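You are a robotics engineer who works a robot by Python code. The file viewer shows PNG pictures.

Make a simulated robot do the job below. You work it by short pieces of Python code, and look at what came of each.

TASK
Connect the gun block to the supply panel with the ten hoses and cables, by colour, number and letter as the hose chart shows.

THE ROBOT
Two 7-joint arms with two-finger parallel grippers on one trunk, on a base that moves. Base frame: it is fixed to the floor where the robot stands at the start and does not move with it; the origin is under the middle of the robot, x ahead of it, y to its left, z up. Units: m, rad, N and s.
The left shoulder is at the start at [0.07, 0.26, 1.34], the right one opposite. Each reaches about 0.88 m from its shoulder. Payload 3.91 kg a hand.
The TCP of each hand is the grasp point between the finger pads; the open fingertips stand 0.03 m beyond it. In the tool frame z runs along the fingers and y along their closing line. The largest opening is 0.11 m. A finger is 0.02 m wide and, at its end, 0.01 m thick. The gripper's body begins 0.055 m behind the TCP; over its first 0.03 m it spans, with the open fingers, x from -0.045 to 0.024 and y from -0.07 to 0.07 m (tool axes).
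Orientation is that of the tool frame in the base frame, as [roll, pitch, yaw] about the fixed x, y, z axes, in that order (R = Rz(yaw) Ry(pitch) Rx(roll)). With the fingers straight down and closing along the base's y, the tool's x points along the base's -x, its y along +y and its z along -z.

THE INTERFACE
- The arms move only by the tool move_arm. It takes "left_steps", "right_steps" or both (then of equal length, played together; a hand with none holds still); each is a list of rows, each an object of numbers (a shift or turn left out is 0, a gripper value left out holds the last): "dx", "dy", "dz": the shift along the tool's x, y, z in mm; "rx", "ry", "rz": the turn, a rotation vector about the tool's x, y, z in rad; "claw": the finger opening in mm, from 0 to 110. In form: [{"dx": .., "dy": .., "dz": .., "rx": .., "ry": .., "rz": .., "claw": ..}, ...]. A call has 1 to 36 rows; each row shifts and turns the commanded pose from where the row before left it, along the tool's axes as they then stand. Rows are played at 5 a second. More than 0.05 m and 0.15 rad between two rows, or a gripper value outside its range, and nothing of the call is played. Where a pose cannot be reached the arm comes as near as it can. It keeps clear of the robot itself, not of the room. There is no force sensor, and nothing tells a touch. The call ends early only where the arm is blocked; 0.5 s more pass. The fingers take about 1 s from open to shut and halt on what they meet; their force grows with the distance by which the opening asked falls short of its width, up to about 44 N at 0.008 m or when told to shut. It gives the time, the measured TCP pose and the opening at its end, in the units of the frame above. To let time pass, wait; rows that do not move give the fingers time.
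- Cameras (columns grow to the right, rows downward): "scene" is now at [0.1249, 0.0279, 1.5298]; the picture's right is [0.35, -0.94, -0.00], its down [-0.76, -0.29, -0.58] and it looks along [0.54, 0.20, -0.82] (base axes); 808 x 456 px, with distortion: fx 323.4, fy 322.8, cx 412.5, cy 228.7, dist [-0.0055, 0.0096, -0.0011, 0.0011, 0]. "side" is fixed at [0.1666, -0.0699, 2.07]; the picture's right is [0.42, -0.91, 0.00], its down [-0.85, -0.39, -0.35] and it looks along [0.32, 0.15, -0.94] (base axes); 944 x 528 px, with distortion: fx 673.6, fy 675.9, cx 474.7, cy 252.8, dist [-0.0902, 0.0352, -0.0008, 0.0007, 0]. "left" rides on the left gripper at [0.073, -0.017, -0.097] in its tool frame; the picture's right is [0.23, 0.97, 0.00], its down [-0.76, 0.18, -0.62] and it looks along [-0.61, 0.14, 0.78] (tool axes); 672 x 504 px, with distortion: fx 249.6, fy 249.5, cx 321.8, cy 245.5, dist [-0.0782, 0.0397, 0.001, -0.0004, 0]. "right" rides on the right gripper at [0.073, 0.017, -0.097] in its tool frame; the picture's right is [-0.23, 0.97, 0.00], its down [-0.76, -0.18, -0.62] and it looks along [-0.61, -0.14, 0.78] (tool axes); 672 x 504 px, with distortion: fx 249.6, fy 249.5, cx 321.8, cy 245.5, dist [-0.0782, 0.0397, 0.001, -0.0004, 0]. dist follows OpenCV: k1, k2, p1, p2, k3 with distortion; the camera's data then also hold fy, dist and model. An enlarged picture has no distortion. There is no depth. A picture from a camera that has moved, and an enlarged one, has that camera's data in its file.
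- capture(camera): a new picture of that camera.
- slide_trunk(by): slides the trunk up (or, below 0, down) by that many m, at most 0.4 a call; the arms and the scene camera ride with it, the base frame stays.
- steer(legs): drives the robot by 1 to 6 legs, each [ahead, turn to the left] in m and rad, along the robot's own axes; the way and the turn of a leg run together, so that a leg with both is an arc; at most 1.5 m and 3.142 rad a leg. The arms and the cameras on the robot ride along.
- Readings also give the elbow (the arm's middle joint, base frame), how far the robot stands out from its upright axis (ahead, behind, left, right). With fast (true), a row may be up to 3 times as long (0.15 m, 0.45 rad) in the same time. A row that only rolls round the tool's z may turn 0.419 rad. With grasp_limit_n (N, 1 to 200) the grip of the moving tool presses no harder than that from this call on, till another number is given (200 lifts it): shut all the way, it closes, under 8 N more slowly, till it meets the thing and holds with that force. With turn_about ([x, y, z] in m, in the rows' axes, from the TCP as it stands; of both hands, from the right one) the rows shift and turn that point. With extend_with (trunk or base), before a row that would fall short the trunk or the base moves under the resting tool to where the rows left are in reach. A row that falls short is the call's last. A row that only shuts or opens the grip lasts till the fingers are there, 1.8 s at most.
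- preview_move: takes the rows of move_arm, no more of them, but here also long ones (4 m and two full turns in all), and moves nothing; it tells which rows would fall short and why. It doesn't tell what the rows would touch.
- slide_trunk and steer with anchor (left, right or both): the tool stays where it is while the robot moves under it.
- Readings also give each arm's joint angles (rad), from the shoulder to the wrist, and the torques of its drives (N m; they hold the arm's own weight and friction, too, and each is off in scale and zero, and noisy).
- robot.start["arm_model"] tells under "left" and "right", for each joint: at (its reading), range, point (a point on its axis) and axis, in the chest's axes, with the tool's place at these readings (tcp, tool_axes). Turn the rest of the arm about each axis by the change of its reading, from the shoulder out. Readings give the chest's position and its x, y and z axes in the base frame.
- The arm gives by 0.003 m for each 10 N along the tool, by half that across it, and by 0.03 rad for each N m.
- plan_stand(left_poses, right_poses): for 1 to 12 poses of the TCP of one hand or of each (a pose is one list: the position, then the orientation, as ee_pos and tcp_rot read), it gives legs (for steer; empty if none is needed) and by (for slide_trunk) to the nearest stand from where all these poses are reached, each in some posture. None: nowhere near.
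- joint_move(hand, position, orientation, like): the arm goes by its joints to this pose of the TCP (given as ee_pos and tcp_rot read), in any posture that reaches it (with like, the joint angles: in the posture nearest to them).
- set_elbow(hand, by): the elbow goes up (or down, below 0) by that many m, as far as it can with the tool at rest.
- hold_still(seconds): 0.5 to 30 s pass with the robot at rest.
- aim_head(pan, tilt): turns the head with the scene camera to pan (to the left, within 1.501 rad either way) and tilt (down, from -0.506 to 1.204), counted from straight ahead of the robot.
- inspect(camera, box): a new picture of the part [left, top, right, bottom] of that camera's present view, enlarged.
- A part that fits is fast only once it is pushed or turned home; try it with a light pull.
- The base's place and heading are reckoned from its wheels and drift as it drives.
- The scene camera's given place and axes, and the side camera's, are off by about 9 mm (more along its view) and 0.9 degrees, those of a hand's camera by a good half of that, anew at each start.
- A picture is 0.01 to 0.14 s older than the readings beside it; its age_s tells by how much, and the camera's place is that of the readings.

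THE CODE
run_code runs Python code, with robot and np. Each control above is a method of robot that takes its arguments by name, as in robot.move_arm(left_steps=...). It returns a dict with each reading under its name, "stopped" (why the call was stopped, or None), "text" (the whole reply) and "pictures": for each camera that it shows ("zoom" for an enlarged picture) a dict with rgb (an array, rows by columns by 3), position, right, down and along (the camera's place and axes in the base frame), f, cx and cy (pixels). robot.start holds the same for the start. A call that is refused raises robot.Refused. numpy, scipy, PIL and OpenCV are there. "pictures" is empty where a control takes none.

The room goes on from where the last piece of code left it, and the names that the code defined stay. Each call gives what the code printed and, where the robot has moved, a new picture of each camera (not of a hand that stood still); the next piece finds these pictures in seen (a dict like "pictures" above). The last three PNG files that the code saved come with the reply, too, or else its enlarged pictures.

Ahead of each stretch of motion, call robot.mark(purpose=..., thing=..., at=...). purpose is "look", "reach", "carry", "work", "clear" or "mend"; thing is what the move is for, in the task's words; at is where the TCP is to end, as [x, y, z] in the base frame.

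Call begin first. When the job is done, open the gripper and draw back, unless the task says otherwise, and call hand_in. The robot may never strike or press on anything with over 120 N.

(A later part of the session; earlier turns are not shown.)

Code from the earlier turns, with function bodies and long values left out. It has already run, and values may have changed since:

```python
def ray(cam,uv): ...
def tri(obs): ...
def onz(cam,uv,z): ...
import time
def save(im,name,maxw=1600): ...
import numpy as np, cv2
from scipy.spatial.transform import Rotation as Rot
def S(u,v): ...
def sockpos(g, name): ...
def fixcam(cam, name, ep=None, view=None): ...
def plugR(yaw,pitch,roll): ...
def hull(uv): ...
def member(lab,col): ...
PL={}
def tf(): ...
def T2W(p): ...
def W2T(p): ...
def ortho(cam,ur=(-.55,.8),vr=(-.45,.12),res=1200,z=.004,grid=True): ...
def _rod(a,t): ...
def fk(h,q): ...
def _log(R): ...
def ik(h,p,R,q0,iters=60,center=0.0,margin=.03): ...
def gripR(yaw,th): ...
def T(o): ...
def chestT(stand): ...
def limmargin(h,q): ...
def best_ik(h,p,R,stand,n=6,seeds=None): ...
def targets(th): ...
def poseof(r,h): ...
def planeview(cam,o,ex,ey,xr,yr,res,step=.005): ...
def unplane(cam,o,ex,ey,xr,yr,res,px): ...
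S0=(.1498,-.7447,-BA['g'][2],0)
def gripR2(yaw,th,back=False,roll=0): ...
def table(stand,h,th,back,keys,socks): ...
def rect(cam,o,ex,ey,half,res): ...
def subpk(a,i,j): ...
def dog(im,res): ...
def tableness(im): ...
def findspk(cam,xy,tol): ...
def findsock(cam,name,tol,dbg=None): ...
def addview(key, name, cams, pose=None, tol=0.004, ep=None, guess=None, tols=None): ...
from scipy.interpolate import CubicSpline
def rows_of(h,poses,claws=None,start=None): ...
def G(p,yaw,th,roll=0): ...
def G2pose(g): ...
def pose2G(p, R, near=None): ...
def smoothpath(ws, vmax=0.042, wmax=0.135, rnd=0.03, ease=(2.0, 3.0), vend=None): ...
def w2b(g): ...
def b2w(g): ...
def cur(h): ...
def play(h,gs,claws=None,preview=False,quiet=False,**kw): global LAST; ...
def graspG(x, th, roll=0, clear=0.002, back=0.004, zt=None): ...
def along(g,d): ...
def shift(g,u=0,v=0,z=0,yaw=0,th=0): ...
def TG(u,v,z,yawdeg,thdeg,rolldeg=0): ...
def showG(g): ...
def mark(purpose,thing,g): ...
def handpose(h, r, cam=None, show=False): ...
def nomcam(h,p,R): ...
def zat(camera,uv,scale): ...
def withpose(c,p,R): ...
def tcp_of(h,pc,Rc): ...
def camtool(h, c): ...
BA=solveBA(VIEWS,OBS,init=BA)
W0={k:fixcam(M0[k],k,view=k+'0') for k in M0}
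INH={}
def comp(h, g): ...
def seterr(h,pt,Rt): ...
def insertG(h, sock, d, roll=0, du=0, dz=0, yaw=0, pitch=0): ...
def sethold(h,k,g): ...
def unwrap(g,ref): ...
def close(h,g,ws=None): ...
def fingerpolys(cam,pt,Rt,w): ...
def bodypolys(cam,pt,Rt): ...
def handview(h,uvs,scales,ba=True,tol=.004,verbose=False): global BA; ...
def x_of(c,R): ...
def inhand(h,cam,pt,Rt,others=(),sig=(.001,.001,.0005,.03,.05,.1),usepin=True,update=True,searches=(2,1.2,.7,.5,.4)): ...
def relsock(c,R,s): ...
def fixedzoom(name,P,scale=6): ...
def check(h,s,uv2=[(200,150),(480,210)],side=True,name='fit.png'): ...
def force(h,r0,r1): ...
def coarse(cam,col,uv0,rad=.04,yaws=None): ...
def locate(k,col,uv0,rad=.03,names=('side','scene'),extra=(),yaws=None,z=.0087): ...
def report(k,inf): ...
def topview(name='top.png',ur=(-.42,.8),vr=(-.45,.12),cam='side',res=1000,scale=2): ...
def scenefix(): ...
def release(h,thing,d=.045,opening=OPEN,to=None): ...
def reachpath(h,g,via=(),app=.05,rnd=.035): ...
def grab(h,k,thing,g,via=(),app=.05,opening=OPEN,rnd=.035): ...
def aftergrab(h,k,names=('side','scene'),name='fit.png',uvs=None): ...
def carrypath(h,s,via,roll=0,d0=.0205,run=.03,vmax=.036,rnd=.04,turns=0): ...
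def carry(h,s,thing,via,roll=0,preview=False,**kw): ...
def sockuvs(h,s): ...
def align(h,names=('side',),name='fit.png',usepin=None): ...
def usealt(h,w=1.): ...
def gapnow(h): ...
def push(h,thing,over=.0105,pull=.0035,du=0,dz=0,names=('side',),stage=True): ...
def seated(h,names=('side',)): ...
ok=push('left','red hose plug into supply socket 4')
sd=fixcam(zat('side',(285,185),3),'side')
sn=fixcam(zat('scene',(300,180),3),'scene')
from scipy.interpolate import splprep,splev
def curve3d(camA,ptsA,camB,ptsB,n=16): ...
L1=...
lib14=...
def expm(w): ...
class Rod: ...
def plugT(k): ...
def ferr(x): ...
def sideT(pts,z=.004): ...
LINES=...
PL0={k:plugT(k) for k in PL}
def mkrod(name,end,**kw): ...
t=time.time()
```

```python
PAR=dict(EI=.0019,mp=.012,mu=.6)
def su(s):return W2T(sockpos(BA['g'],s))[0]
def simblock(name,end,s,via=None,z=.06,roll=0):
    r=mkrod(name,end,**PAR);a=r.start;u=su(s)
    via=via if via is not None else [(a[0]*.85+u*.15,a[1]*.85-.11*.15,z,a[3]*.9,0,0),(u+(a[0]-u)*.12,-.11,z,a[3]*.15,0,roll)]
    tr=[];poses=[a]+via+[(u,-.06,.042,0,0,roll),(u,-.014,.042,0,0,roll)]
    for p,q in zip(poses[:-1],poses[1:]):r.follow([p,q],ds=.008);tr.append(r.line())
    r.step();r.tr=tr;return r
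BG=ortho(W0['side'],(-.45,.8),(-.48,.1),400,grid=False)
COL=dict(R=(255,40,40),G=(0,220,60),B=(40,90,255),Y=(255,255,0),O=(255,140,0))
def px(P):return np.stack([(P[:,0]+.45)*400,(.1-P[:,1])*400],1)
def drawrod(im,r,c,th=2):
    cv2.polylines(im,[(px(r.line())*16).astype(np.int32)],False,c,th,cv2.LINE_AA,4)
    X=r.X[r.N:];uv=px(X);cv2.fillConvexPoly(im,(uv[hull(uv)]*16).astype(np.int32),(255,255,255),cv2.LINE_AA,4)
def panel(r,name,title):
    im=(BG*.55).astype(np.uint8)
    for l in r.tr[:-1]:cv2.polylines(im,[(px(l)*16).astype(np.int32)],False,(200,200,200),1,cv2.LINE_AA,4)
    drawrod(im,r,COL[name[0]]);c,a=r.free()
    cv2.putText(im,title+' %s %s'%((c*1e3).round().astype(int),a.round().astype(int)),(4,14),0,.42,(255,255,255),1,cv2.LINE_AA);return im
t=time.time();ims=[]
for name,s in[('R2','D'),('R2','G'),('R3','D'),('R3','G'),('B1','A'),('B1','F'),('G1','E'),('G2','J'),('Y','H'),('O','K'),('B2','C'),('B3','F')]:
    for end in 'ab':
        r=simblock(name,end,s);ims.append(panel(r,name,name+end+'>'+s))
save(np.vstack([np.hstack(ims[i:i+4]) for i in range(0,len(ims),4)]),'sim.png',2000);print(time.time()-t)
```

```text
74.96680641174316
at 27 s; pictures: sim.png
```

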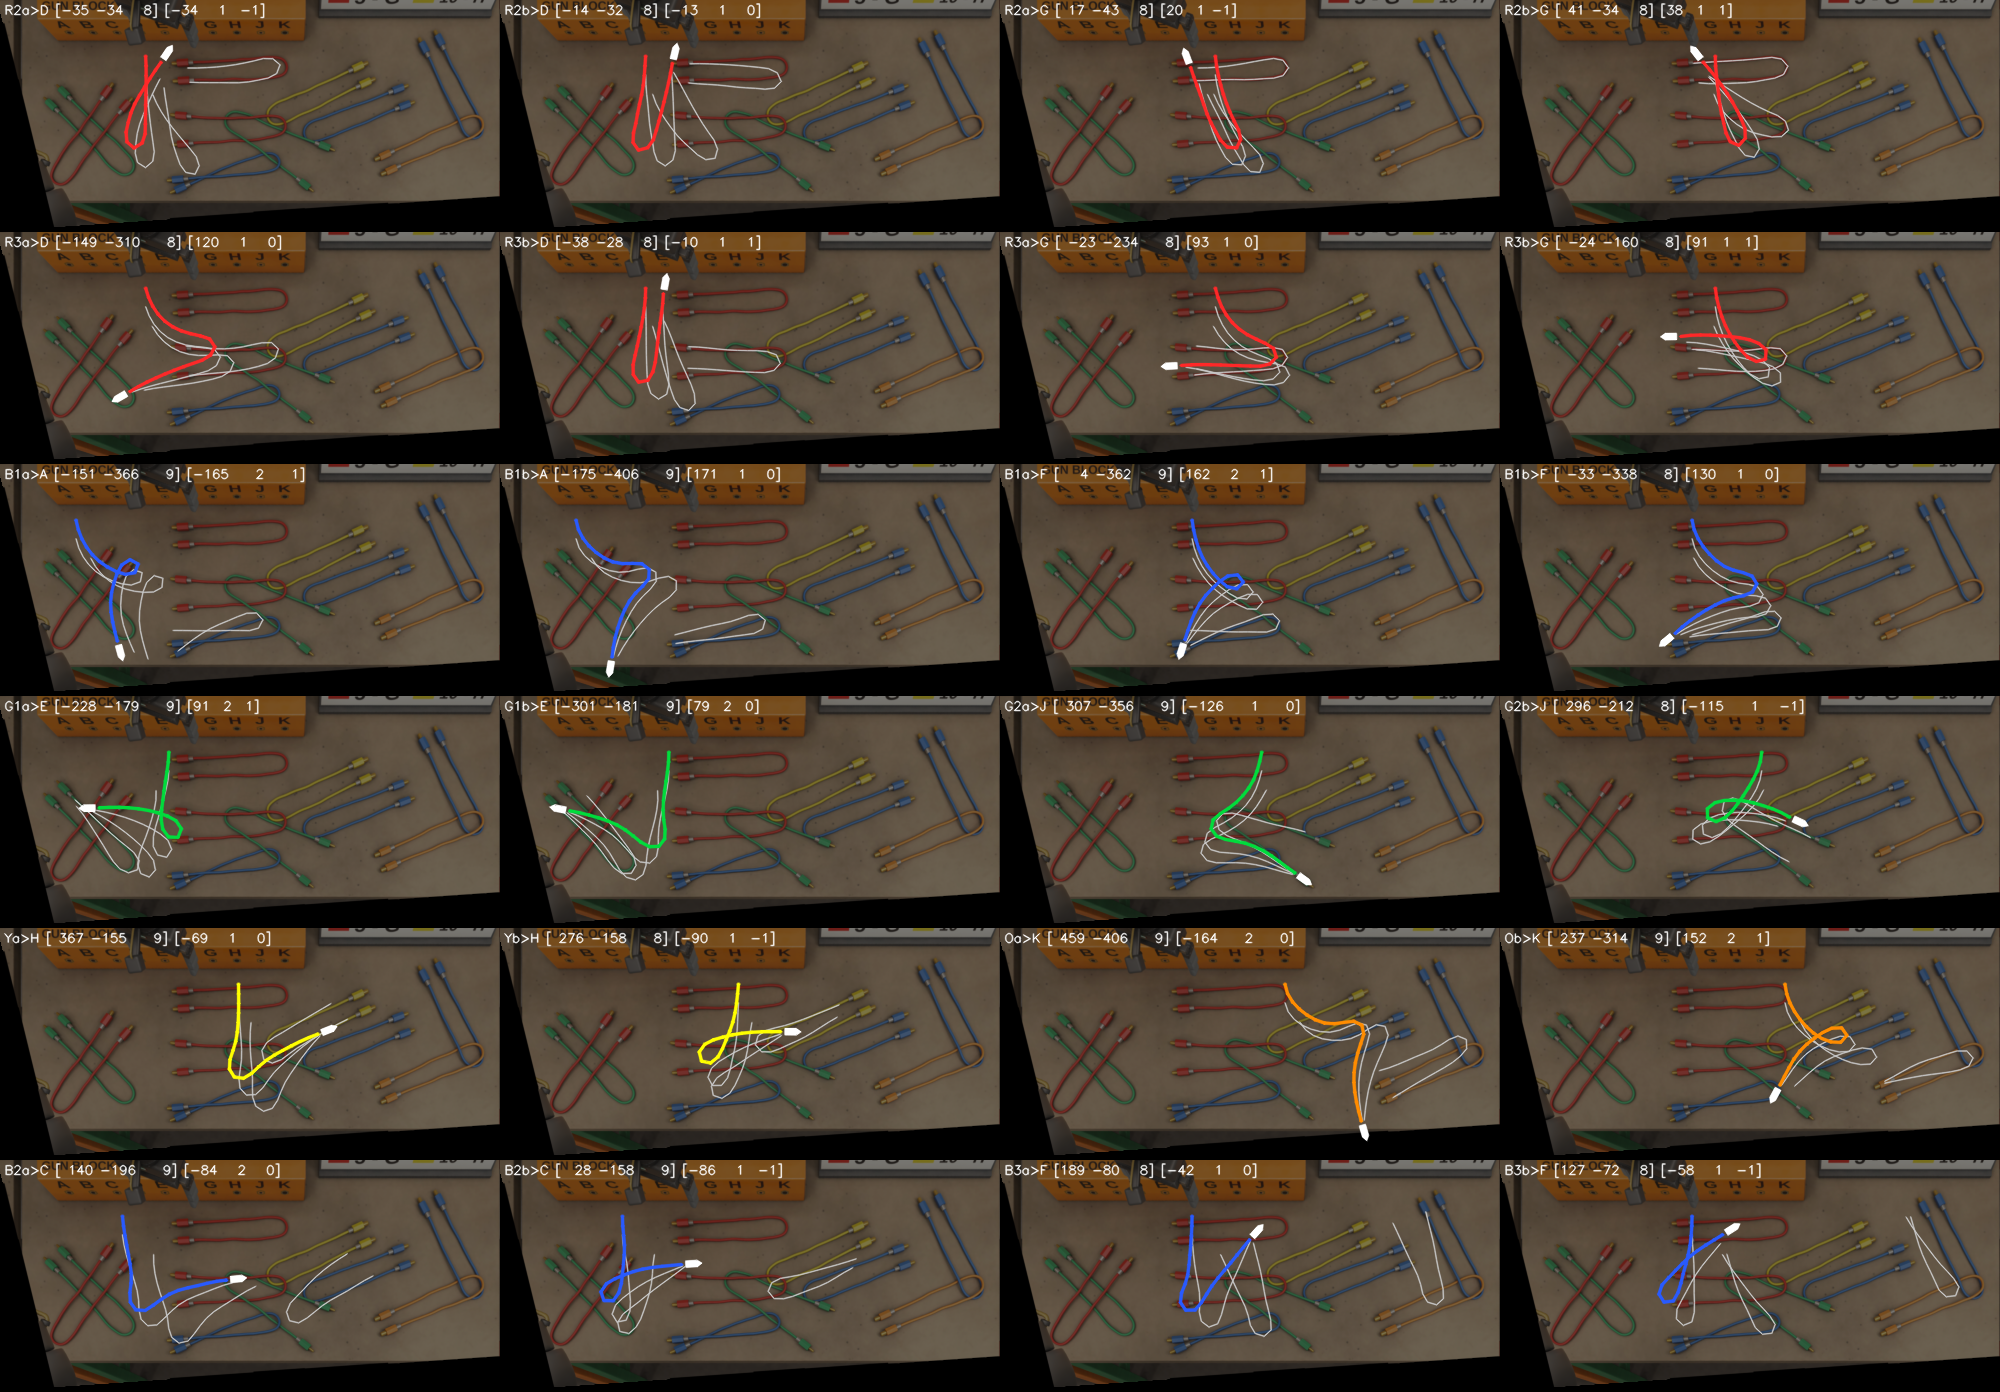

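```python
lib15=r'''
import numpy as np, cv2, copy
from scipy.spatial.transform import Rotation as Rot
from scipy.interpolate import CubicSpline
from scipy.linalg import cho_factor,cho_solve
NS=20;SEG=.49/NS
def idealrest(sign):
    turn=np.zeros(NS+1);turn[9:12]=np.array([.3,.4,.3])*np.pi*sign;return expm(np.c_[np.zeros((NS+1,2)),turn])
_loc=[[0,0,0]]+[[SEG,0,0]]*NS;_body=[1]+list(range(1,NS+1));_m=[.02*SEG]+[.04*SEG]*(NS-1)+[.02*SEG];_rad=[.0033]*(NS+1);_cap=[(i,i+1,.0033) for i in range(NS)];_cor={}
for e,(b,sg) in enumerate(((0,-1),(NS+1,1))):
    i0=len(_loc);_cor[e]=np.arange(i0,i0+8)
    for x in(.011,.039):
        for y in(-1,1):
            for z in(-1,1):_loc.append([sg*x,y*.0075,z*.0075]);_body.append(b);_m.append(.012/8);_rad.append(.001)
    i0=len(_loc)
    for x in(.003,.017,.033,.05):_loc.append([sg*x,0,0]);_body.append(b);_m.append(0);_rad.append(.004)
    _cap+=[(i0,i0+1,.005),(i0+1,i0+2,.0088),(i0+2,i0+3,.004)]
_loc,_body,_m,_rad=map(np.array,(_loc,_body,_m,_rad));_cap=np.array(_cap);NP=len(_m);ND=3*(NS+3);_mask=(_body[:,None]>=np.arange(NS+2)[None]).astype(float)
_capord=np.r_[np.arange(NS),-1,-2,-3,NS,NS+1,NS+2]
def segseg(a,b,c,d):
    u=b-a;v=d-c;w=a-c;A=(u*u).sum(1)+1e-14;B=(u*v).sum(1);C_=(v*v).sum(1)+1e-14;D=(u*w).sum(1);E=(v*w).sum(1)
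    s=np.clip((B*E-C_*D)/(A*C_-B*B+1e-16),0,1);t=np.clip((B*s+E)/C_,0,1);s=np.clip((B*t-D)/A,0,1);return s,t
HANDCAP=[]
def handcaps(p,R,w):
    L_=[]
    for s in(-1,1):
        for x in(-.005,.005):L_.append(([x,s*(w/2+.005),.025],[x,s*(w/2+.006),-.055],.005))
    for x in(-.018,.01):
        for z in(-.069,-.095):L_.append(([x,-.043,z],[x,.043,z],.014))
    L_+=[([-.033,-.01,-.07],[-.033,-.01,-.11],.016),([0,0,-.12],[0,0,-.2],.042),([.083,-.017,-.11],[.084,-.017,-.111],.02),([.08,-.017,-.115],[.035,0,-.13],.008)]
    return np.array([p+R@a for a,b,r in L_]),np.array([p+R@b for a,b,r in L_]),np.array([r for a,b,r in L_])
class World:
    def __init__(s):s.names=[];s.x=np.zeros((0,3));s.R=np.zeros((0,NS+2,3,3));s.rest=np.zeros((0,NS+1,3,3));s.fn=np.zeros((0,NP));s.fix={};s.k=.0019/SEG*np.array([.7,1,1]);s.mu=.6;s.muh=.4;s.hand=None;s.hold=None;s.maxf=0
    def add(s,name,line,da,db,sign):
        # line: 3D centre line from plug a's ferrule to plug b's; da, db: pin directions; sign: turning sense of the U
        line=np.array(line,float);d=np.r_[0,np.cumsum(np.linalg.norm(np.diff(line,axis=0),axis=1))];from scipy.interpolate import PchipInterpolator
        P=np.c_[CubicSpline(d,line[:,:2])(np.linspace(0,d[-1],NS+1)),PchipInterpolator(d,line[:,2])(np.linspace(0,d[-1],NS+1))]
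        T=np.vstack([-np.array(da),np.diff(P,axis=0),db]);T/=np.linalg.norm(T,axis=1)[:,None]
        R=np.array([plugR(np.arctan2(t[1],t[0]),np.arcsin(t[2]),0) for t in T]);Q=np.vstack([np.zeros(3),np.cumsum(R[1:-1,:,0]*SEG,0)])
        s.names.append(name);s.x=np.vstack([s.x,(P-Q).mean(0)]);s.R=np.concatenate([s.R,R[None]]);s.rest=np.concatenate([s.rest,idealrest(sign)[None]]);s.fn=np.vstack([s.fn,_m*9.81])
    def only(s,names):
        w=copy.deepcopy(s);ix=[s.names.index(n) for n in names];w.names=list(names);w.x,w.R,w.rest,w.fn=s.x[ix],s.R[ix],s.rest[ix],s.fn[ix];w.fix={k:v for k,v in s.fix.items() if k[0] in names};return w
    def merge(s,w):
        for i,n in enumerate(w.names):
            j=s.names.index(n);s.x[j],s.R[j],s.fn[j]=w.x[i],w.R[i],w.fn[i]
            for e in(0,1):s.fix.pop((n,e),None)
        s.fix.update(w.fix)
    def pts(s,x,R):
        J=x[:,None]+np.concatenate([np.zeros((len(x),2,3)),np.cumsum(R[:,1:-1,:,0]*SEG,1)],1)
        return J[:,_body]+np.einsum('rnij,nj->rni',R[:,_body],_loc),J
    def plug(s,n,e):
        i=s.names.index(n);X=s.pts(s.x,s.R)[0][i];R=s.R[i,0]@np.diag([-1,-1,1]) if e==0 else s.R[i,-1]
        return np.r_[X[_cor[e]].mean(0),np.arctan2(-R[0,0],R[1,0]),np.arcsin(R[2,0]),np.arctan2(R[2,1],R[2,2])]
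    def setfix(s,n,e,x):
        R=plugR(x[3]+np.pi/2,x[4],x[5]);o=x[:3]-R[:,0]*.025
        if e==0:R=R@np.diag([-1,-1,1])
        s.fix[(n,e)]=o+_loc[_cor[e]]@R.T
    def pairs(s,X):
        n=len(X);Xf=X.reshape(-1,3);a=(np.arange(n)[:,None]*NP+_cap[:,0].astype(int)).ravel();b=(np.arange(n)[:,None]*NP+_cap[:,1].astype(int)).ravel();r=np.tile(_cap[:,2],n);rod=np.repeat(np.arange(n),len(_cap));od=np.tile(_capord,n)
        if s.hand is not None:
            m=len(s.hand[2]);a=np.r_[a,n*NP+np.arange(m)];b=np.r_[b,n*NP+m+np.arange(m)];r=np.r_[r,s.hand[2]];rod=np.r_[rod,[-1]*m];od=np.r_[od,[0]*m];Xf=np.vstack([Xf,s.hand[0],s.hand[1]])
        mid=(Xf[a]+Xf[b])/2;hl=np.linalg.norm(Xf[a]-Xf[b],axis=1)/2+r;ok=np.triu(np.linalg.norm(mid[:,None]-mid[None],axis=2)<hl[:,None]+hl[None]+.02,1)
        ok&=~((rod[:,None]==rod[None])&((np.abs(od[:,None]-od[None])<4)|(rod[:,None]<0)))
        if s.hand is not None and s.hold:
            i=s.names.index(s.hold[0]);ok&=~(((rod==i)&((od<1) if s.hold[1]==0 else (od>NS-2)))[:,None]&(rod<0)[None])
        i,j=np.where(ok);return np.stack([a[i],b[i],a[j],b[j]],1),r[i]+r[j]
    def allX(s,X,hand):return X.reshape(-1,3) if hand is None else np.vstack([X.reshape(-1,3),hand[0],hand[1]])
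    def cc(s,Xf):
        I,rr=s.prs;a,b=segseg(*(Xf[I[:,k]] for k in range(4)));W=np.stack([1-a,a,b-1,-b],1);d=np.einsum('ck,cki->ci',W,Xf[I]);l=np.linalg.norm(d,axis=1)+1e-12;m=l<rr
        return I[m],W[m],(rr-l)[m],d[m]/l[m,None]
    def energy(s,x,R,grad=False):
        X,J=s.pts(x,R);n=len(x);rel=np.einsum('rnji,rnjk->rnik',s.rest,np.einsum('rnji,rnjk->rnik',R[:,:-1],R[:,1:]));th=Rot.from_matrix(rel.reshape(-1,3,3)).as_rotvec().reshape(n,-1,3)
        kc=500.;E=.5*(s.k*th*th).sum()+9.81*(_m*X[...,2]).sum();Xf=X.reshape(-1,3);rad=np.tile(_rad,n);g=np.zeros_like(Xf);g[:,2]=9.81*np.tile(_m,n);H=np.zeros((len(Xf),3,3))
        pen=np.maximum(0,rad-Xf[:,2])*(Xf[:,1]>-.402)*(Xf[:,2]>-.012);E+=.5*kc*(pen**2).sum();g[:,2]-=kc*pen;H[:,2,2]+=kc*(pen>0);s.pen=pen
        for v0,z1,u0,u1 in((0,.1,-.31,.31),(.07,.28,-.31,.31),(.06,.3,.35,.78)):
            D=np.stack([Xf[:,1]-v0,z1-Xf[:,2],Xf[:,0]-u0,u1-Xf[:,0]],1)+rad[:,None];p=np.maximum(0,D.min(1))*s.col
            if p.any():
                nn=np.array([[0,-1.,0],[0,0,1],[-1,0,0],[1,0,0]])[D.argmin(1)];E+=.5*kc*(p*p).sum();g-=kc*p[:,None]*nn;H+=kc*(p>0)[:,None,None]*nn[:,:,None]*nn[:,None,:]
        d=(Xf-s.Xp[:n*NP])[:,:2];nr=np.sqrt((d*d).sum(1)+1e-8);f=s.mu*s.fn.ravel();E+=(f*nr).sum();c=f/nr;g[:,:2]+=c[:,None]*d;H[:,0,0]+=c;H[:,1,1]+=c
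        for (nm,e),tg in s.fix.items():
            ix=s.names.index(nm)*NP+_cor[e];er=Xf[ix]-tg;E+=.5*300*(er*er).sum();g[ix]+=300*er;H[ix]+=300*np.eye(3)
        Xa=s.allX(X,s.hand);I,W,p,nn=s.cc(Xa);E+=.5*kc*(p*p).sum()
        I2,W2,f2,T2=s.fr;d2=np.einsum('cij,cj->ci',T2,np.einsum('ck,cki->ci',W2,(Xa-s.Xp)[I2]));n2=np.sqrt((d2*d2).sum(1)+1e-8);E+=(f2*n2).sum()
        if not grad:return E
        r=(X[:,:,None]-J[:,None])*_mask[None,...,None];A=np.zeros((n,NP,3,NS+3,3))
        A[:,:,0,1:,1]=r[...,2];A[:,:,0,1:,2]=-r[...,1];A[:,:,1,1:,0]=-r[...,2];A[:,:,1,1:,2]=r[...,0];A[:,:,2,1:,0]=r[...,1];A[:,:,2,1:,1]=-r[...,0];A[:,:,:,0,:]=np.eye(3);A=A.reshape(n,NP,3,ND)
        G_=np.einsum('rni,rnij->rj',g.reshape(n,NP,3),A);G_[:,6:]+=np.einsum('rnij,rnj->rni',R[:,1:],s.k*th).reshape(n,-1);G_=G_.ravel();HH=np.zeros((n*ND,n*ND))
        HA=H.reshape(n,NP,3,3)@A
        for i in range(n):HH[i*ND:(i+1)*ND,i*ND:(i+1)*ND]=A[i].reshape(-1,ND).T@HA[i].reshape(-1,ND)+np.diag(np.r_[[.3]*3,[.01]*3,[s.k.mean()]*(ND-6)])
        Ia=np.vstack([I,I2]);Wa=np.vstack([W,W2])
        if len(Ia):
            ga=np.vstack([-kc*p[:,None]*nn,(f2/n2)[:,None]*d2]);Ha=np.concatenate([kc*nn[:,:,None]*nn[:,None,:],(f2/n2)[:,None,None]*T2]);B=np.zeros((len(Ia),3,n+1,ND));Af=A.reshape(-1,3,ND);ar=np.arange(len(Ia))
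            for k in range(4):
                ix=Ia[:,k];ok=ix<n*NP;B[ar,:,np.where(ok,ix//NP,n)]+=Af[np.where(ok,ix,0)]*Wa[:,k,None,None]
            B=B[:,:,:n].reshape(len(Ia),3,-1);G_+=np.einsum('ci,cij->j',ga,B);HH+=B.reshape(-1,n*ND).T@(Ha@B).reshape(-1,n*ND)
        return E,G_,HH,A
    def apply(s,dq):
        dq=dq.reshape(len(s.x),-1,3);dR=expm(dq[:,1:]);R2=s.R.copy();acc=np.tile(np.eye(3),(len(s.x),1,1))
        for i in range(NS+2):acc=acc@dR[:,i];R2[:,i]=acc@s.R[:,i]
        return s.x+dq[:,0],R2
    def step(s,hand=None,iters=9):
        X=s.pts(s.x,s.R)[0];old=s.hand if (s.hand is not None and hand is not None) else hand;s.hand=old;s.Xp=s.allX(X,old);s.prs=s.pairs(X)
        I,W,p,nn=s.cc(s.Xp);s.fr=(I,W,s.muh*np.minimum(500*p,.5),np.eye(3)-nn[:,:,None]*nn[:,None,:]);s.hand=hand;s.maxf=max(s.maxf,500*p.max() if len(p) else 0)
        s.col=np.ones(len(s.x)*NP)
        for nm,e in s.fix:i=s.names.index(nm)*NP+_cor[e][0];s.col[i:i+12]=0
        for it in range(iters):
            E,G_,H,A=s.energy(s.x,s.R,True);dq=-cho_solve(cho_factor(H,check_finite=False),G_,check_finite=False)
            mv=np.linalg.norm(np.einsum('rnij,rj->rni',A,dq.reshape(len(s.x),-1)),axis=2).max();a=min(1,.003/max(mv,1e-9))
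            for _ in range(5):
                x2,R2=s.apply(dq*a);E2=s.energy(x2,R2)
                if E2<E:s.x,s.R=x2,R2;break
                a*=.35
            s.fn=.6*s.fn+.4*np.minimum(500*s.pen,.15).reshape(len(s.x),-1)
            if mv<1e-4 and it>2:break
    def settle(s,n=12):
        for _ in range(n):s.step(s.hand)
    def move(s,nm,e,poses,ds=.004,th=None,snaps=None):
        cur_=s.plug(nm,e);s.hold=(nm,e);s.hand=None
        for b in poses:
            a,b=cur_,np.array(b,float);n=int(np.ceil(max(np.linalg.norm(b[:3]-a[:3]),.15*np.linalg.norm(b[3:]-a[3:]))/ds))
            for t in np.arange(1,n+1)/max(n,1):
                x=a+(b-a)*t;s.setfix(nm,e,x);hd=None
                if th is not None:
                    Rp=plugR(x[3]+np.pi/2,x[4],x[5]);R=Rp@gripR(0,th);hd=handcaps(x[:3]-R@np.array([-.002,0,.028]),R,.0175)
                s.step(hd)
            cur_=b
            if snaps is not None:snaps.append(s.draw())
    def draw(s,title=''):
        im=np.full((340,500,3),(95,80,65),np.uint8);top=lambda P:np.stack([(P[:,0]+.45)*400,(.1-P[:,1])*400],1);fr=lambda P:np.stack([(P[:,0]+.45)*400,335-P[:,2]*200],1)
        cv2.rectangle(im,(56,0),(304,40),(200,120,20),-1);cv2.line(im,(0,201),(500,201),(0,0,0),1);cv2.line(im,(0,336),(500,336),(0,0,0),1);cv2.rectangle(im,(320,0),(492,16),(200,200,200),-1)
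        X=s.pts(s.x,s.R)[0];L_=[(X[i,int(a)],X[i,int(b)],r,COL[n[0]],k) for i,n in enumerate(s.names) for k,(a,b,r) in enumerate(_cap)]
        if s.hand is not None:L_+=[(a,b,r,None,-1) for a,b,r in zip(*s.hand)]
        for f,key in((top,lambda l:l[0][2]+l[1][2]),(fr,lambda l:-l[0][1]-l[1][1])):
            for a,b,r,c,k in sorted(L_,key=key):
                q=(f(np.array([a,b]))*16).astype(int);w=max(2,int(round(r*800)))
                if c is None:cv2.line(im,tuple(q[0]),tuple(q[1]),(170,170,170),1,cv2.LINE_AA,4);continue
                if k<NS:m=(q[0]*.8+q[1]*.2).astype(int);m2=(q[0]*.2+q[1]*.8).astype(int);cv2.line(im,tuple(m),tuple(m2),(0,0,0),w+3,cv2.LINE_AA,4)
                cv2.line(im,tuple(q[0]),tuple(q[1]),c if (k<NS or r>.008) else (230,230,230),w,cv2.LINE_AA,4)
        cv2.putText(im,title,(4,222),0,.45,(255,255,255),1,cv2.LINE_AA);return im
    def tell(s,names=None):
        for n in names or s.names:
            print(' ',n,' | '.join('%s %s'%((s.plug(n,e)[:3]*1e3).round().astype(int),np.degrees(s.plug(n,e)[3:]).round().astype(int)) if (n,e) not in s.fix else 'fixed' for e in(0,1)))
def sockT(s,d=0,roll=0):p=W2T(sockpos(BA['g'],s));return np.array([p[0],p[1]-.014-d,p[2],0,0,roll])
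def PP(u,v,z,yaw=0,pitch=0,roll=0):return np.r_[u,v,z,np.radians([yaw,pitch,roll])]
def sheet(ims,name='sim.png',n=4):
    ims=ims+[np.zeros_like(ims[0])]*(-len(ims)%n);save(np.vstack([np.hstack(ims[i:i+n]) for i in range(0,len(ims),n)]),name,1600)
'''
exec(lib15)
ZS={'R2':[0]*10,'G1':[0]*11,'Y':[0]*10,'B2':[0]*10,
'R3':[.5,1,1,1.2,1.5,1.2,.6,0,0,0],'G2':[.7,0,0,0,0,0,0,.6,1.1,1.1,0],'B1':[1.1,.3,.6,1,1.1,.6,0,0,0,0],
'B3':[0,.6,1.1,.3,0,0,0,0,0,0],'O':[0,0,0,.3,1.1,1.1,1.1,1,0,0]}
WD=World()
dirv=lambda x:np.array([-np.sin(x[3]),np.cos(x[3]),0])
for n in ZS:
    a,b=PL0[n+'a'],PL0[n+'b'];ln=np.array([[*ferr(a),.0085]]+[[*p,.0033+.0085*z] for p,z in zip(LINES[n],ZS[n])]+[[*ferr(b),.0085]])
    T_=np.diff(ln[:,:2],axis=0);sign=np.sign(np.unwrap(np.arctan2(T_[:,1],T_[:,0]))[-1]-np.arctan2(T_[0,1],T_[0,0]))
    WD.add(n,ln,dirv(a),dirv(b),sign)
WD.add('R1',np.array([[-.203,-.039,.042],[-.182,-.107,.053],[-.134,-.159,.074],[-.074,-.197,.093],[-.051,-.150,.113],[-.077,-.086,.14],[-.084,-.02,.171],[-.087,.031,.19]]),[0,1,0],[0,1,0],1)
WD.setfix('R1',0,sockT('B'));WD.setfix('R1',1,sockT('4'))
t=time.time()
for grp in(['R3','G2','B1','Y','B2'],['B3','O'],['R2'],['G1'],['R1']):
    w=WD.only(grp);w.settle(8);WD.merge(w)
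print(time.time()-t);WD.tell()
save(cv2.resize(WD.draw(),None,fx=2.4,fy=2.4,interpolation=cv2.INTER_CUBIC),'sim.png')
import os;print(os.cpu_count())
```

```text
1.3391914367675781
  R2 [  7 -58   9] [93  2  0] | [   9 -102    9] [94  2  0]
  G1 [-320 -164    9] [46  2  0] | [-288 -133    9] [45  2  0]
  Y [443 -68   9] [-64   2   0] | [ 462 -109    9] [-65   2   0]
  B2 [ 543 -123    9] [-68   2   0] | [ 560 -165    9] [-69   1   0]
  R3 [   4 -190    8] [85  0  0] | [   7 -260    9] [94  2  0]
  G2 [ 361 -266    9] [-111    0   -2] | [ 310 -362    8] [-129    0    0]
  B1 [  -4 -348   10] [96 -1 13] | [   1 -369   10] [114   4   5]
  B3 [608 -22   8] [28  0  0] | [647  -3   9] [28  1  0]
  O [ 510 -287    9] [115   2   1] | [ 527 -325    8] [115   0   1]
  R1 fixed | fixed
2
at 27 s; pictures: sim.png
```

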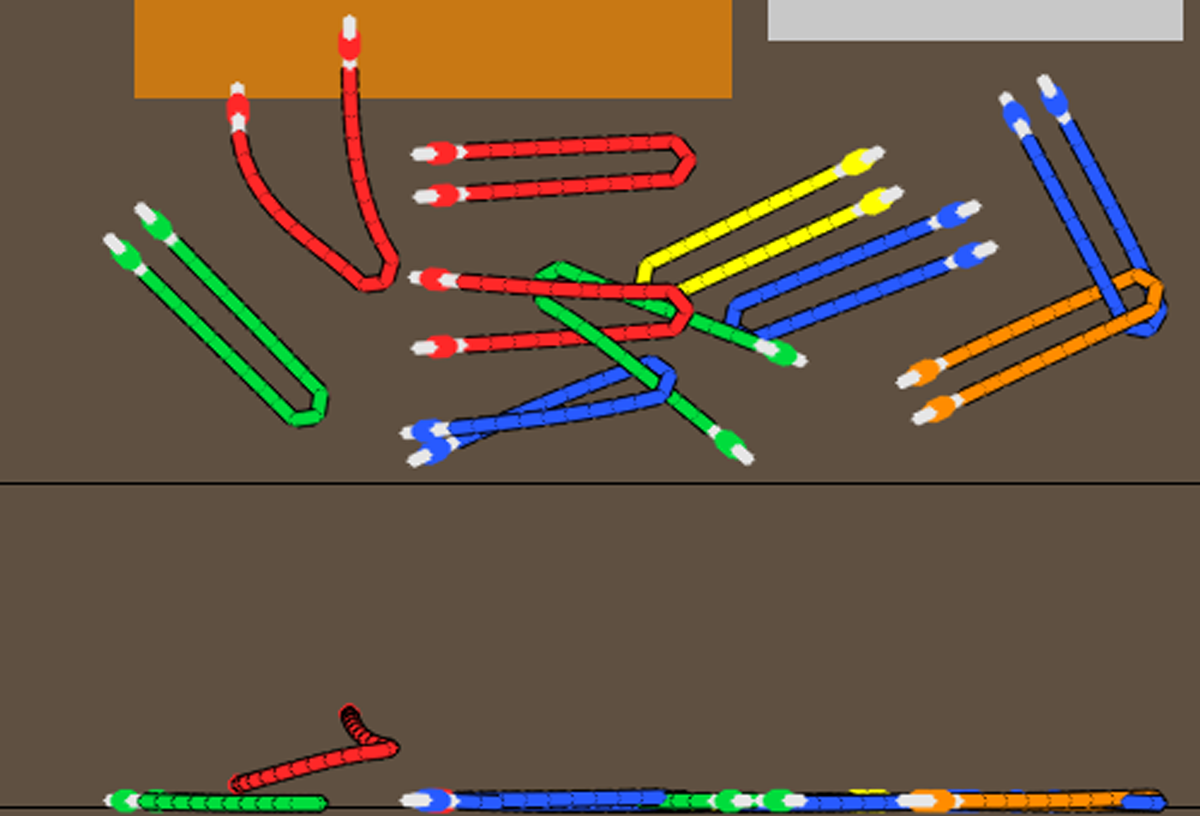

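```python
t=time.time();ims=[]
grp=['R3','G2','B1','Y']
w=WD.only(grp);w.move('R3',0,[PP(.03,-.19,.15,85),PP(.08,-.19,.3,85),PP(.12,-.19,.42,85),PP(.12,-.19,.52,85)],ds=.005,snaps=ims);w.tell()
w=WD.only(grp);w.move('B1',0,[PP(.03,-.31,.15,95),PP(.09,-.27,.3,95),PP(.14,-.25,.42,95),PP(.14,-.25,.52,95)],ds=.005,snaps=ims);w.tell()
w=WD.only(grp);w.move('R3',0,[PP(-.02,-.16,.08,70),PP(-.04,-.12,.1,30),PP(-.087,-.07,.042,0),sockT('D')],ds=.005,snaps=ims);w.tell()
sheet(ims);print(time.time()-t)
```

```text
R3 fixed | [ 193 -227  140] [106 -72 -55]
  G2 [ 355 -267    9] [-105    2    0] | [ 310 -361    8] [-124    0    0]
  B1 [  -5 -347   10] [96  0 12] | [   2 -369    9] [114   4   3]
  Y [443 -68   9] [-64   2   0] | [ 462 -109    9] [-66   2   0]
  R3 [   8 -178   11] [84  0 60] | [   5 -245   12] [102 -12  85]
  G2 [ 331 -246   16] [-111  -25  -67] | [ 267 -330   22] [-145  -48  -83]
  B1 fixed | [ 178 -227   69] [109 -78 132]
  Y [443 -68   9] [-64   2   0] | [ 462 -109    9] [-66   2   0]
  R3 fixed | [ -85 -323    9] [129   2  -1]
  G2 [ 338 -260   10] [-111    3  -11] | [ 294 -345   10] [-130    1  -10]
  B1 [  -4 -348   10] [98 -1  9] | [   1 -370    9] [114   3   1]
  Y [443 -68   9] [-64   2   0] | [ 462 -109    9] [-66   2   0]
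16.87124752998352
at 27 s; pictures: sim.png
```

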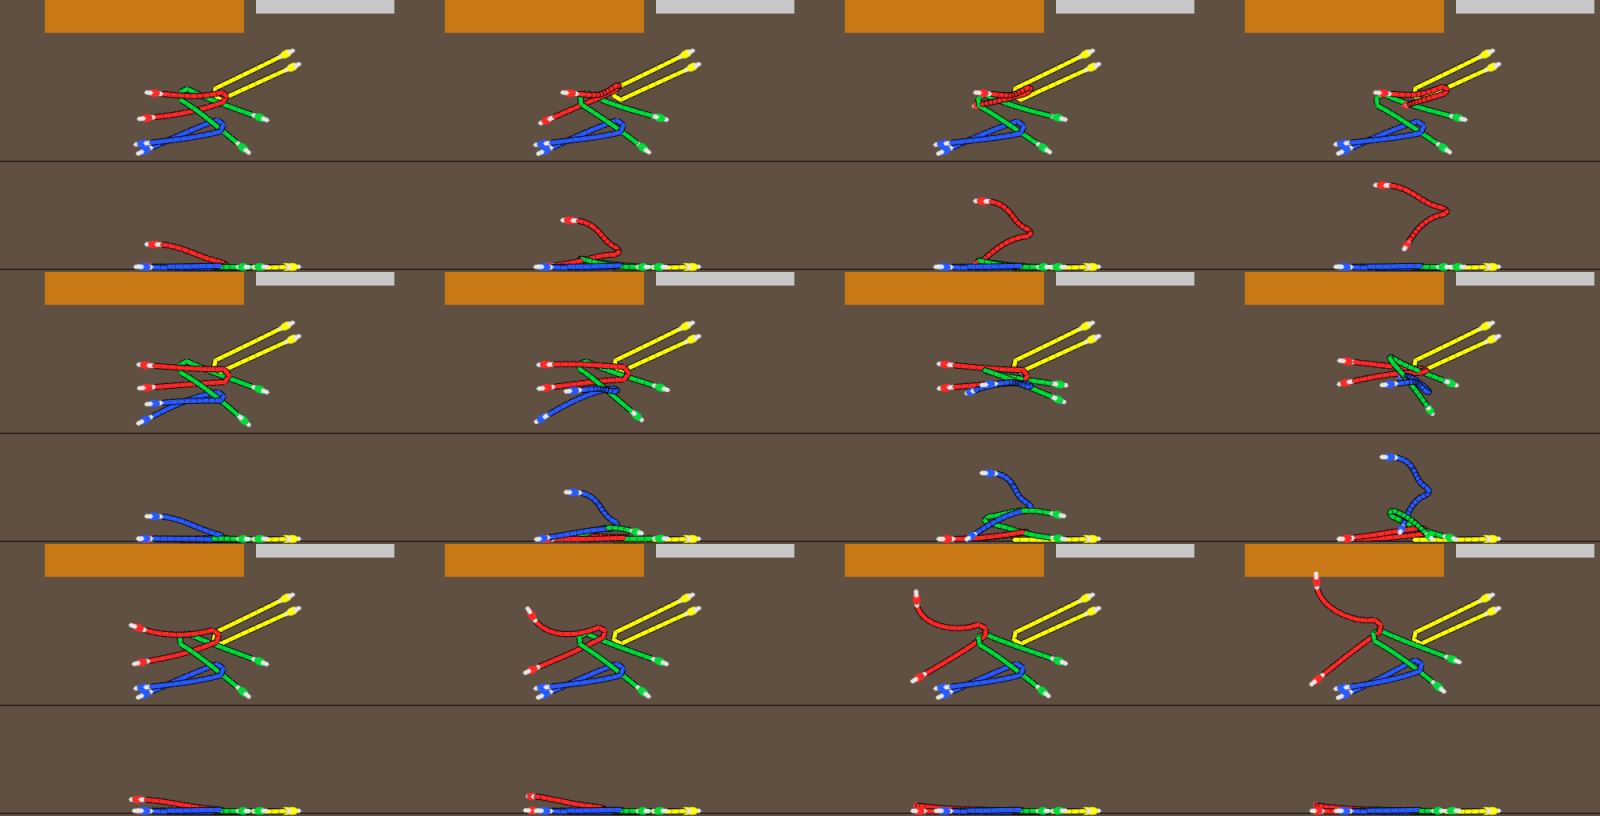

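```python
t=time.time();ims=[]
grp=['R3','G2','B1','Y','R1','R2']
w0=WD.only(grp);w0.move('R3',0,[PP(.03,-.19,.15,80),PP(.08,-.2,.3,70),PP(.1,-.21,.44,55)],ds=.005);ims.append(w0.draw());w0.tell(['R3','G2','B1'])
w=w0.only(['R3','R1','B1','G1'][:3]);w.move('R3',0,[PP(-.1,-.26,.42,40),PP(-.1,-.24,.3,25),PP(-.02,-.16,.15,10,0,10),PP(-.01,-.075,.06,0,0,25),PP(-.087,-.07,.042,0,0,25),sockT('D',0,np.radians(25))],ds=.005,snaps=ims,th=np.radians(35));w.tell(['R3']);print(w.maxf)
w.hand=None;w.settle(20);ims.append(w.draw())
sheet(ims);print(time.time()-t)
```

```text
R3 fixed | [ 110 -256   35] [ 73 -69 -73]
  G2 [ 340 -268    8] [-95   0   0] | [ 313 -362    9] [-114    2   -1]
  B1 [  -6 -348    9] [95 -1  6] | [   1 -369    9] [112   4   1]
  R3 fixed | [-109 -339    8] [136   0   0]
0.5129073206992067
16.872043132781982
at 27 s; pictures: sim.png
```

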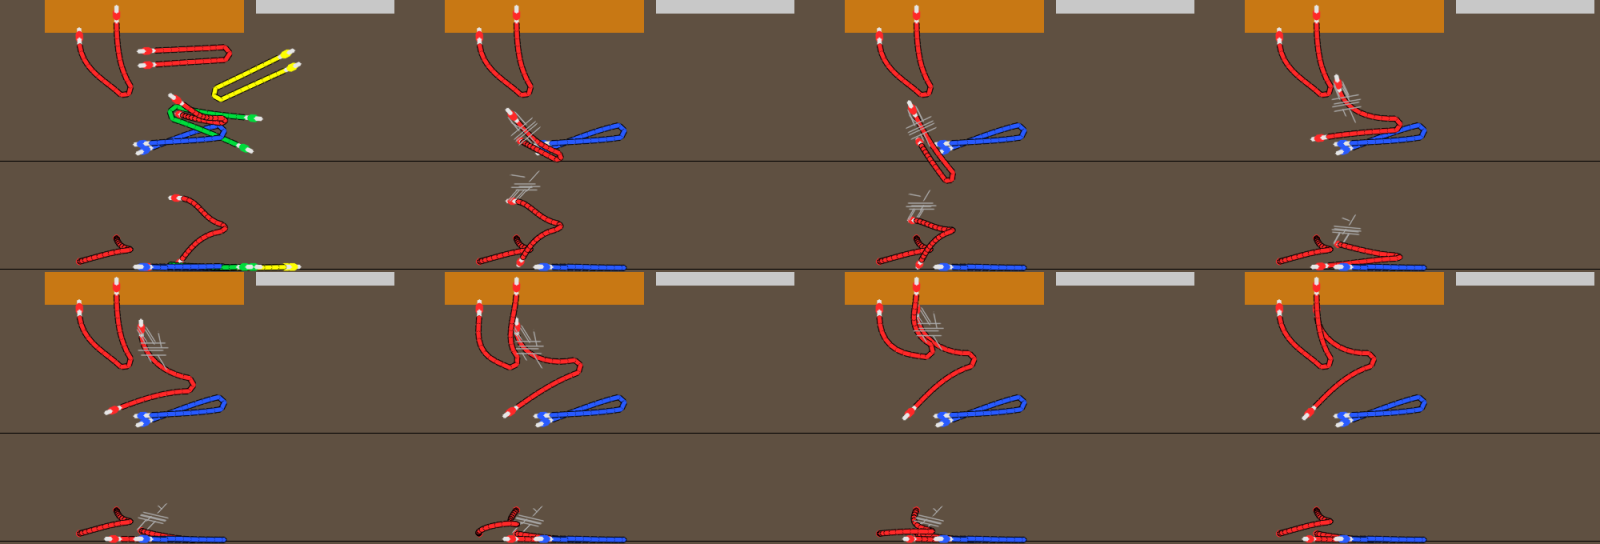

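```python
t=time.time();ims=[]
grp=['G1','R1','R3','B1']
for e,ps in[(1,[PP(-.25,-.17,.1,35),PP(-.13,-.24,.2,15),PP(0,-.19,.2,0),PP(0,-.09,.07,0),sockT('E',.04),sockT('E')]),
            (1,[PP(-.24,-.14,.2,35),PP(-.13,-.14,.27,15),PP(0,-.13,.2,0),PP(0,-.08,.07,0),sockT('E',.04),sockT('E')])]:
    w=WD.only(grp);sn=[];w.move('G1',e,ps,ds=.006,snaps=sn,th=np.radians(40));w.hand=None;w.settle(15);ims+=[sn[1],sn[2],sn[3],w.draw()];w.tell(['G1','R3','B1'])
sheet(ims);print(time.time()-t)
```

```text
G1 [-225 -225    9] [87  2 -1] | fixed
  R3 [   5 -191    9] [86  2  0] | [   6 -254    9] [91  4  0]
  B1 [  -4 -348    9] [97 -2  0] | [   2 -370    9] [114   4   0]
  G1 [-222 -189    9] [77  2 -1] | fixed
  R3 [   5 -191    9] [86  2  0] | [   6 -254   10] [91  5  0]
  B1 [  -4 -348    9] [97 -2  0] | [   2 -370    9] [114   4   0]
18.898011207580566
at 27 s; pictures: sim.png
```

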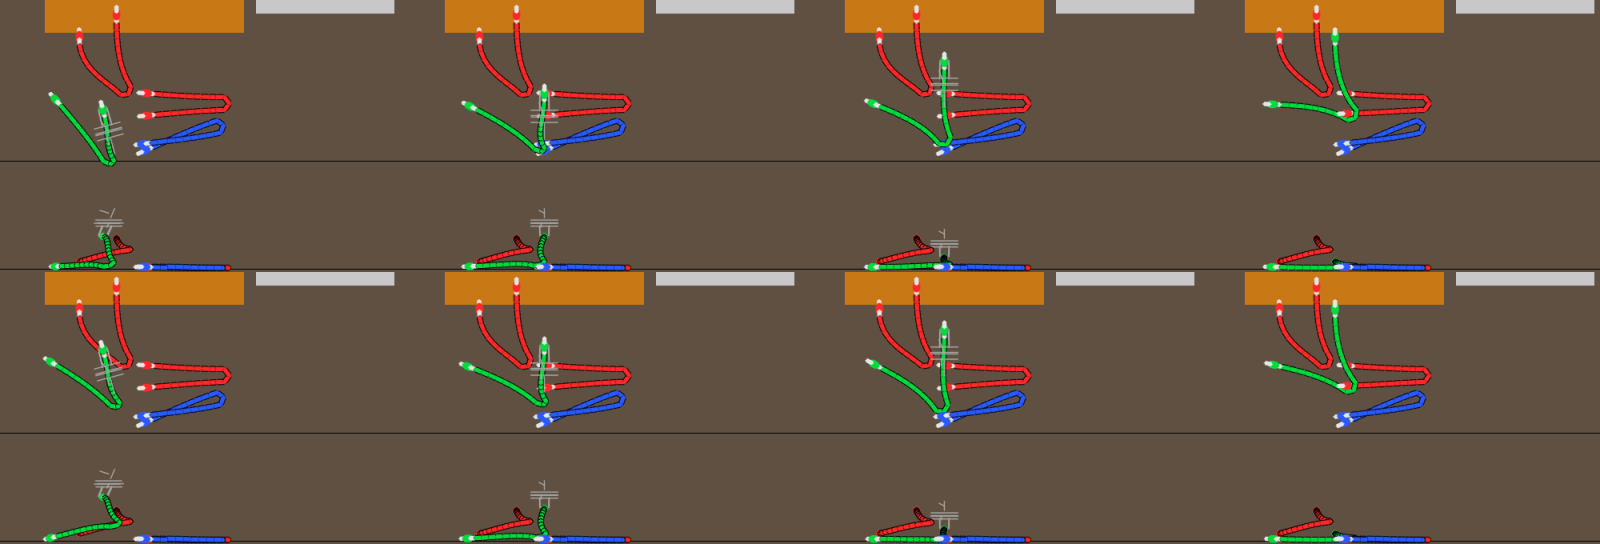

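```python
def reachmap(h,stand,pts,yaws,th):
    print(h,'yaw   ',' '.join('%5d'%y for y in yaws))
    for u,v in pts:
        o=[];seed=[]
        for y in yaws:
            R=gripR(BA['g'][2]+np.radians(y),np.radians(th));b=best_ik(h,T2W([u,v,.009])-R[:,2]*.027,R,stand,n=4,seeds=seed)
            seed=[b[1]] if b else [];o.append('  -- ' if b is None else '%5.2f'%b[0])
        print('%5.2f %5.2f'%(u,v),' '.join(o))
reachmap('left',S0,[(-.28,-.22),(-.28,-.33),(-.12,-.32),(.05,-.3),(.2,-.3),(.35,-.25)],list(range(-180,180,30)),33)
```

```text
left yaw     -180  -150  -120   -90   -60   -30     0    30    60    90   120   150
-0.28 -0.22  0.17  0.27  0.31  0.03   --   0.73  0.58  0.53  0.15  0.16  0.16  0.17
-0.28 -0.33   --    --    --   0.38  0.72  0.55  0.40  0.31  0.25  0.26  0.33  0.26
-0.12 -0.32   --    --   0.07  0.48  0.40  0.28  0.20  0.21  0.04  0.08  0.20  0.24
 0.05 -0.30  0.17  0.08  0.43  0.49  0.34  0.26  0.30  0.05   --   0.15  0.23  0.27
 0.20 -0.30  0.03  0.31  0.67  0.59  0.47  0.47  0.21   --    --    --   0.16  0.24
 0.35 -0.25  0.05  0.31  0.62  0.73  0.69  0.53  0.36  0.19  0.05   --    --    --
at 27 s; pictures: none, as the robot has not moved
```

```python
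lib16=r'''
def P2G(h,x,I=None):
    # plug pose in the table frame -> TCP way point
    I=I or INH[h];th=np.arctan2(I['R'][2,0],I['R'][0,0]);g=G([0,0,0],BA['g'][2]+x[3],th+x[4],x[5])
    g[:3]=T2W(x[:3])-G2pose(g)[1]@I['c'];return g
def G2P(h,g,I=None):
    I=I or INH[h];p,R=G2pose(g);th=np.arctan2(I['R'][2,0],I['R'][0,0]);return np.r_[W2T(p+R@I['c']),g[3]-BA['g'][2],g[4]-th,g[5]]
def nomI(x,g):
    p,R=G2pose(g);return dict(c=R.T@(x[:3]-p),R=R.T@plugR(g[3],0,g[5]))
def track(h,gs,q0=None,dz=None,every=3):
    # own IK along a path: least joint margin and joint travel
    q=np.array(LAST[h+'_joint angles']) if q0 is None else q0;pc=np.array(LAST['chest position'],float);Rc=Rot.from_matrix(np.array(LAST['chest axes']).T).as_matrix()
    if dz:pc[2]+=dz
    out=[]
    for g in list(gs[::every])+[gs[-1]]:
        p,R=G2pose(w2b(g));q,e,P=ik(h,(p-pc)@Rc,Rc.T@R,q,iters=24,center=.08);m=limmargin(h,q);out.append('%s%d:%.2f'%('!' if e>2e-3 else '',m.argmin()+1,m.min()))
    print('  margins',' '.join(out));return q
'''
exec(lib16)
t=time.time();ims=[]
thR=np.radians(33);gG=graspG(PL['R3a']['x'],thR);I=nomI(PL['R3a']['x'],gG)
for vias in([PP(.02,-.19,.15,80),PP(.09,-.2,.43,65),PP(-.03,-.22,.41,50),PP(0,-.17,.17,20,0,10),PP(-.01,-.075,.055,0,0,22)],):
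    gi=P2G('left',sockT('D',.02,np.radians(22)),I)
    path=smoothpath([gG]+[P2G('left',v,I) for v in vias]+[shift(gi,v=-.03),gi],rnd=[.05,.06,.06,.06,.04,.016],ease=(2.5,4))
    ps=[G2P('left',g,I) for g in path]+[sockT('D',0,np.radians(22))];print(len(path))
    w=WD.only(['R3','G2','B1','R1','G1']);
    for ch in np.array_split(np.array(ps),7):w.move('R3',0,list(ch),ds=.006,th=thR);ims.append(w.draw())
    w.hand=None;w.settle(15);ims.append(w.draw());w.tell()
sheet(ims);print(time.time()-t)
g0=along(cur('left'),-.045)
rp=smoothpath([g0,TG(.02,-.13,.22,45,36),along(gG,-.06),gG],rnd=.05)
q=track('left',rp);track('left',path,q)
r=play('left',[g0]+rp+path,preview=True)
```

```text
27
  R3 fixed | [ 100 -252    9] [-110   -1    3]
  G2 [ 327 -270    9] [-97   2   0] | [ 306 -357    8] [-112    0    0]
  B1 [  -6 -347   10] [93 -1  9] | [  -1 -369    9] [110   4   1]
  R1 fixed | fixed
  G1 [-320 -164    9] [46  2  0] | [-288 -133    9] [44  2  0]
18.255626678466797
  margins 5:0.41 5:0.08 5:0.09 5:0.12 3:0.14 3:0.12
  margins 3:0.13 5:0.13 5:0.12 5:0.13 5:0.17 3:0.10 3:0.05 3:0.09 3:0.12 3:0.22
43 rows; every row is in reach
at 27 s; pictures: scene, side, sim.png
```

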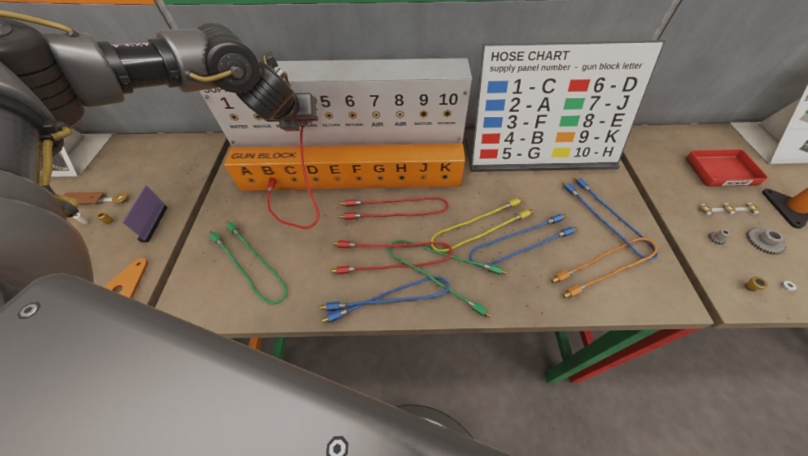

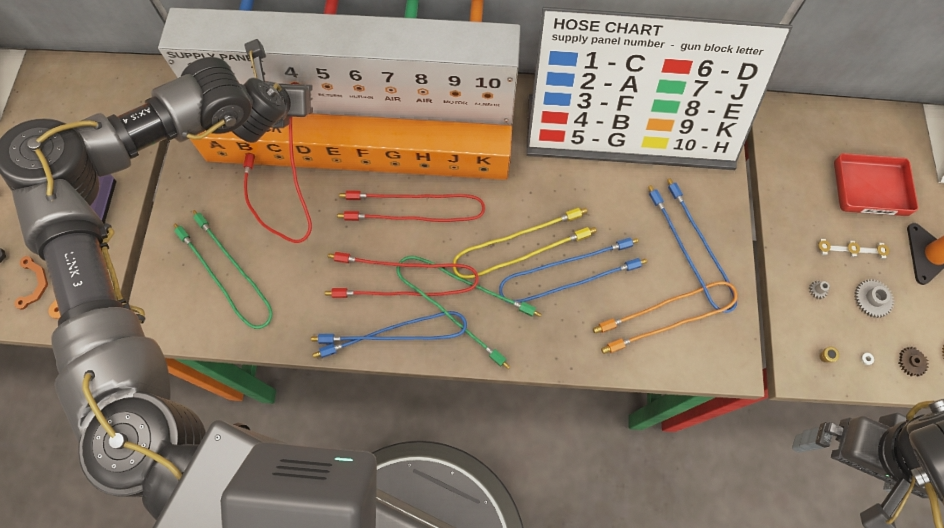

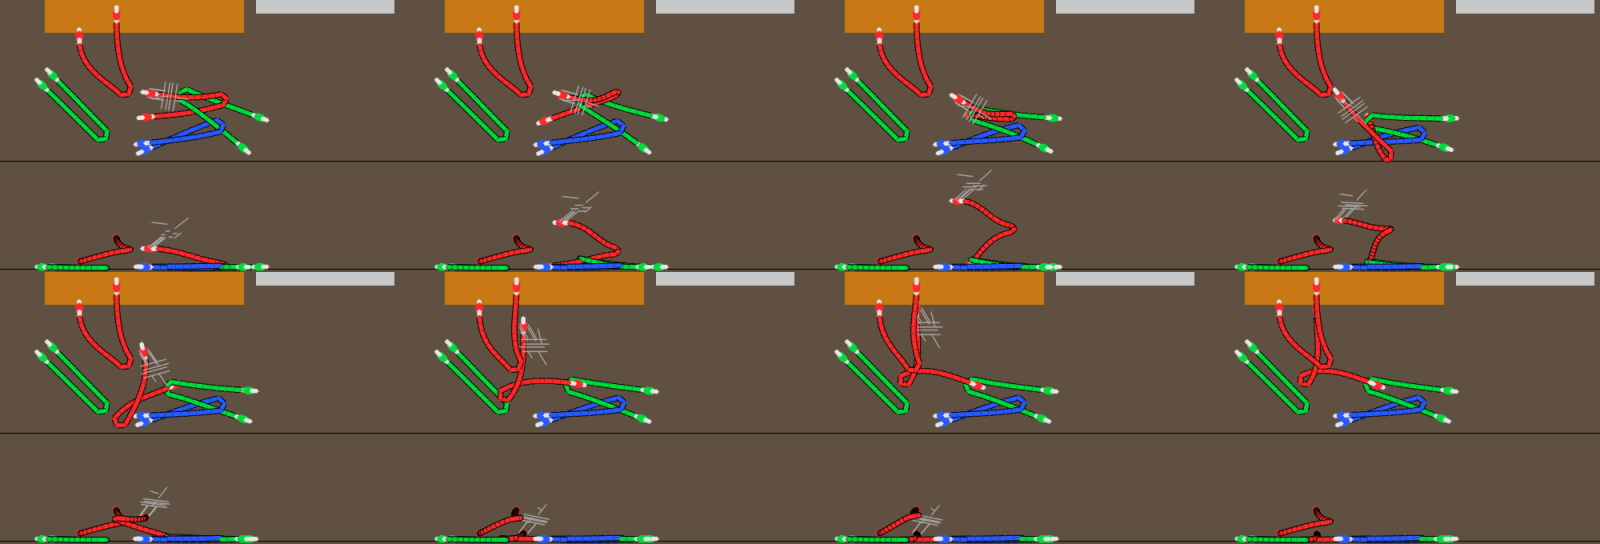

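```python
ims=locate('R3a','red',(.003,-.189),.01)
gG=graspG(PL['R3a']['x'],thR)
release('left','red hose plug in 4')
w=grab('left','R3a','middle red hose plug',gG,via=[TG(.02,-.12,.22,45,36)],app=.06,rnd=.05)
cams=aftergrab('left','R3a')
```

```text
coarse [[1.604, 0.002, -0.19, 1.466], [1.607, 0.002, -0.189, 1.466]]
  R3a [   2.9 -189.4    9.1] [84.3 -2.2  0.1] n 314 med 0.034 inl 0.99 sd [0.05 0.06 0.11]
left t=32.5 stopped None err(table mm) [2.  0.5 0. ] rot mrad [ 1.5  1.9 -6.7] grip 17.3 q [ 1.48  0.2  -2.42  1.47 -1.28 -0.01  1.57]
  view L11 [] 3 marks
  true-cmd [1.5 0.5 0.3] [ 1.5  1.8 -5.8]
  in-hand shift(table mm) [-0.03  0.04 -0.22] deg [0.  0.1 1.2] y_tool 0.04 n 185 med 0.083 inl 0.97 sd [0.07 0.05 0.15] [0.2 0.3 1. ]
  in tool: c [ 0.46  0.04 28.9 ] tilt to axis 35.2 skew -0.0 grip 17.3
at 33 s; pictures: scene, left, side, fit.png
```

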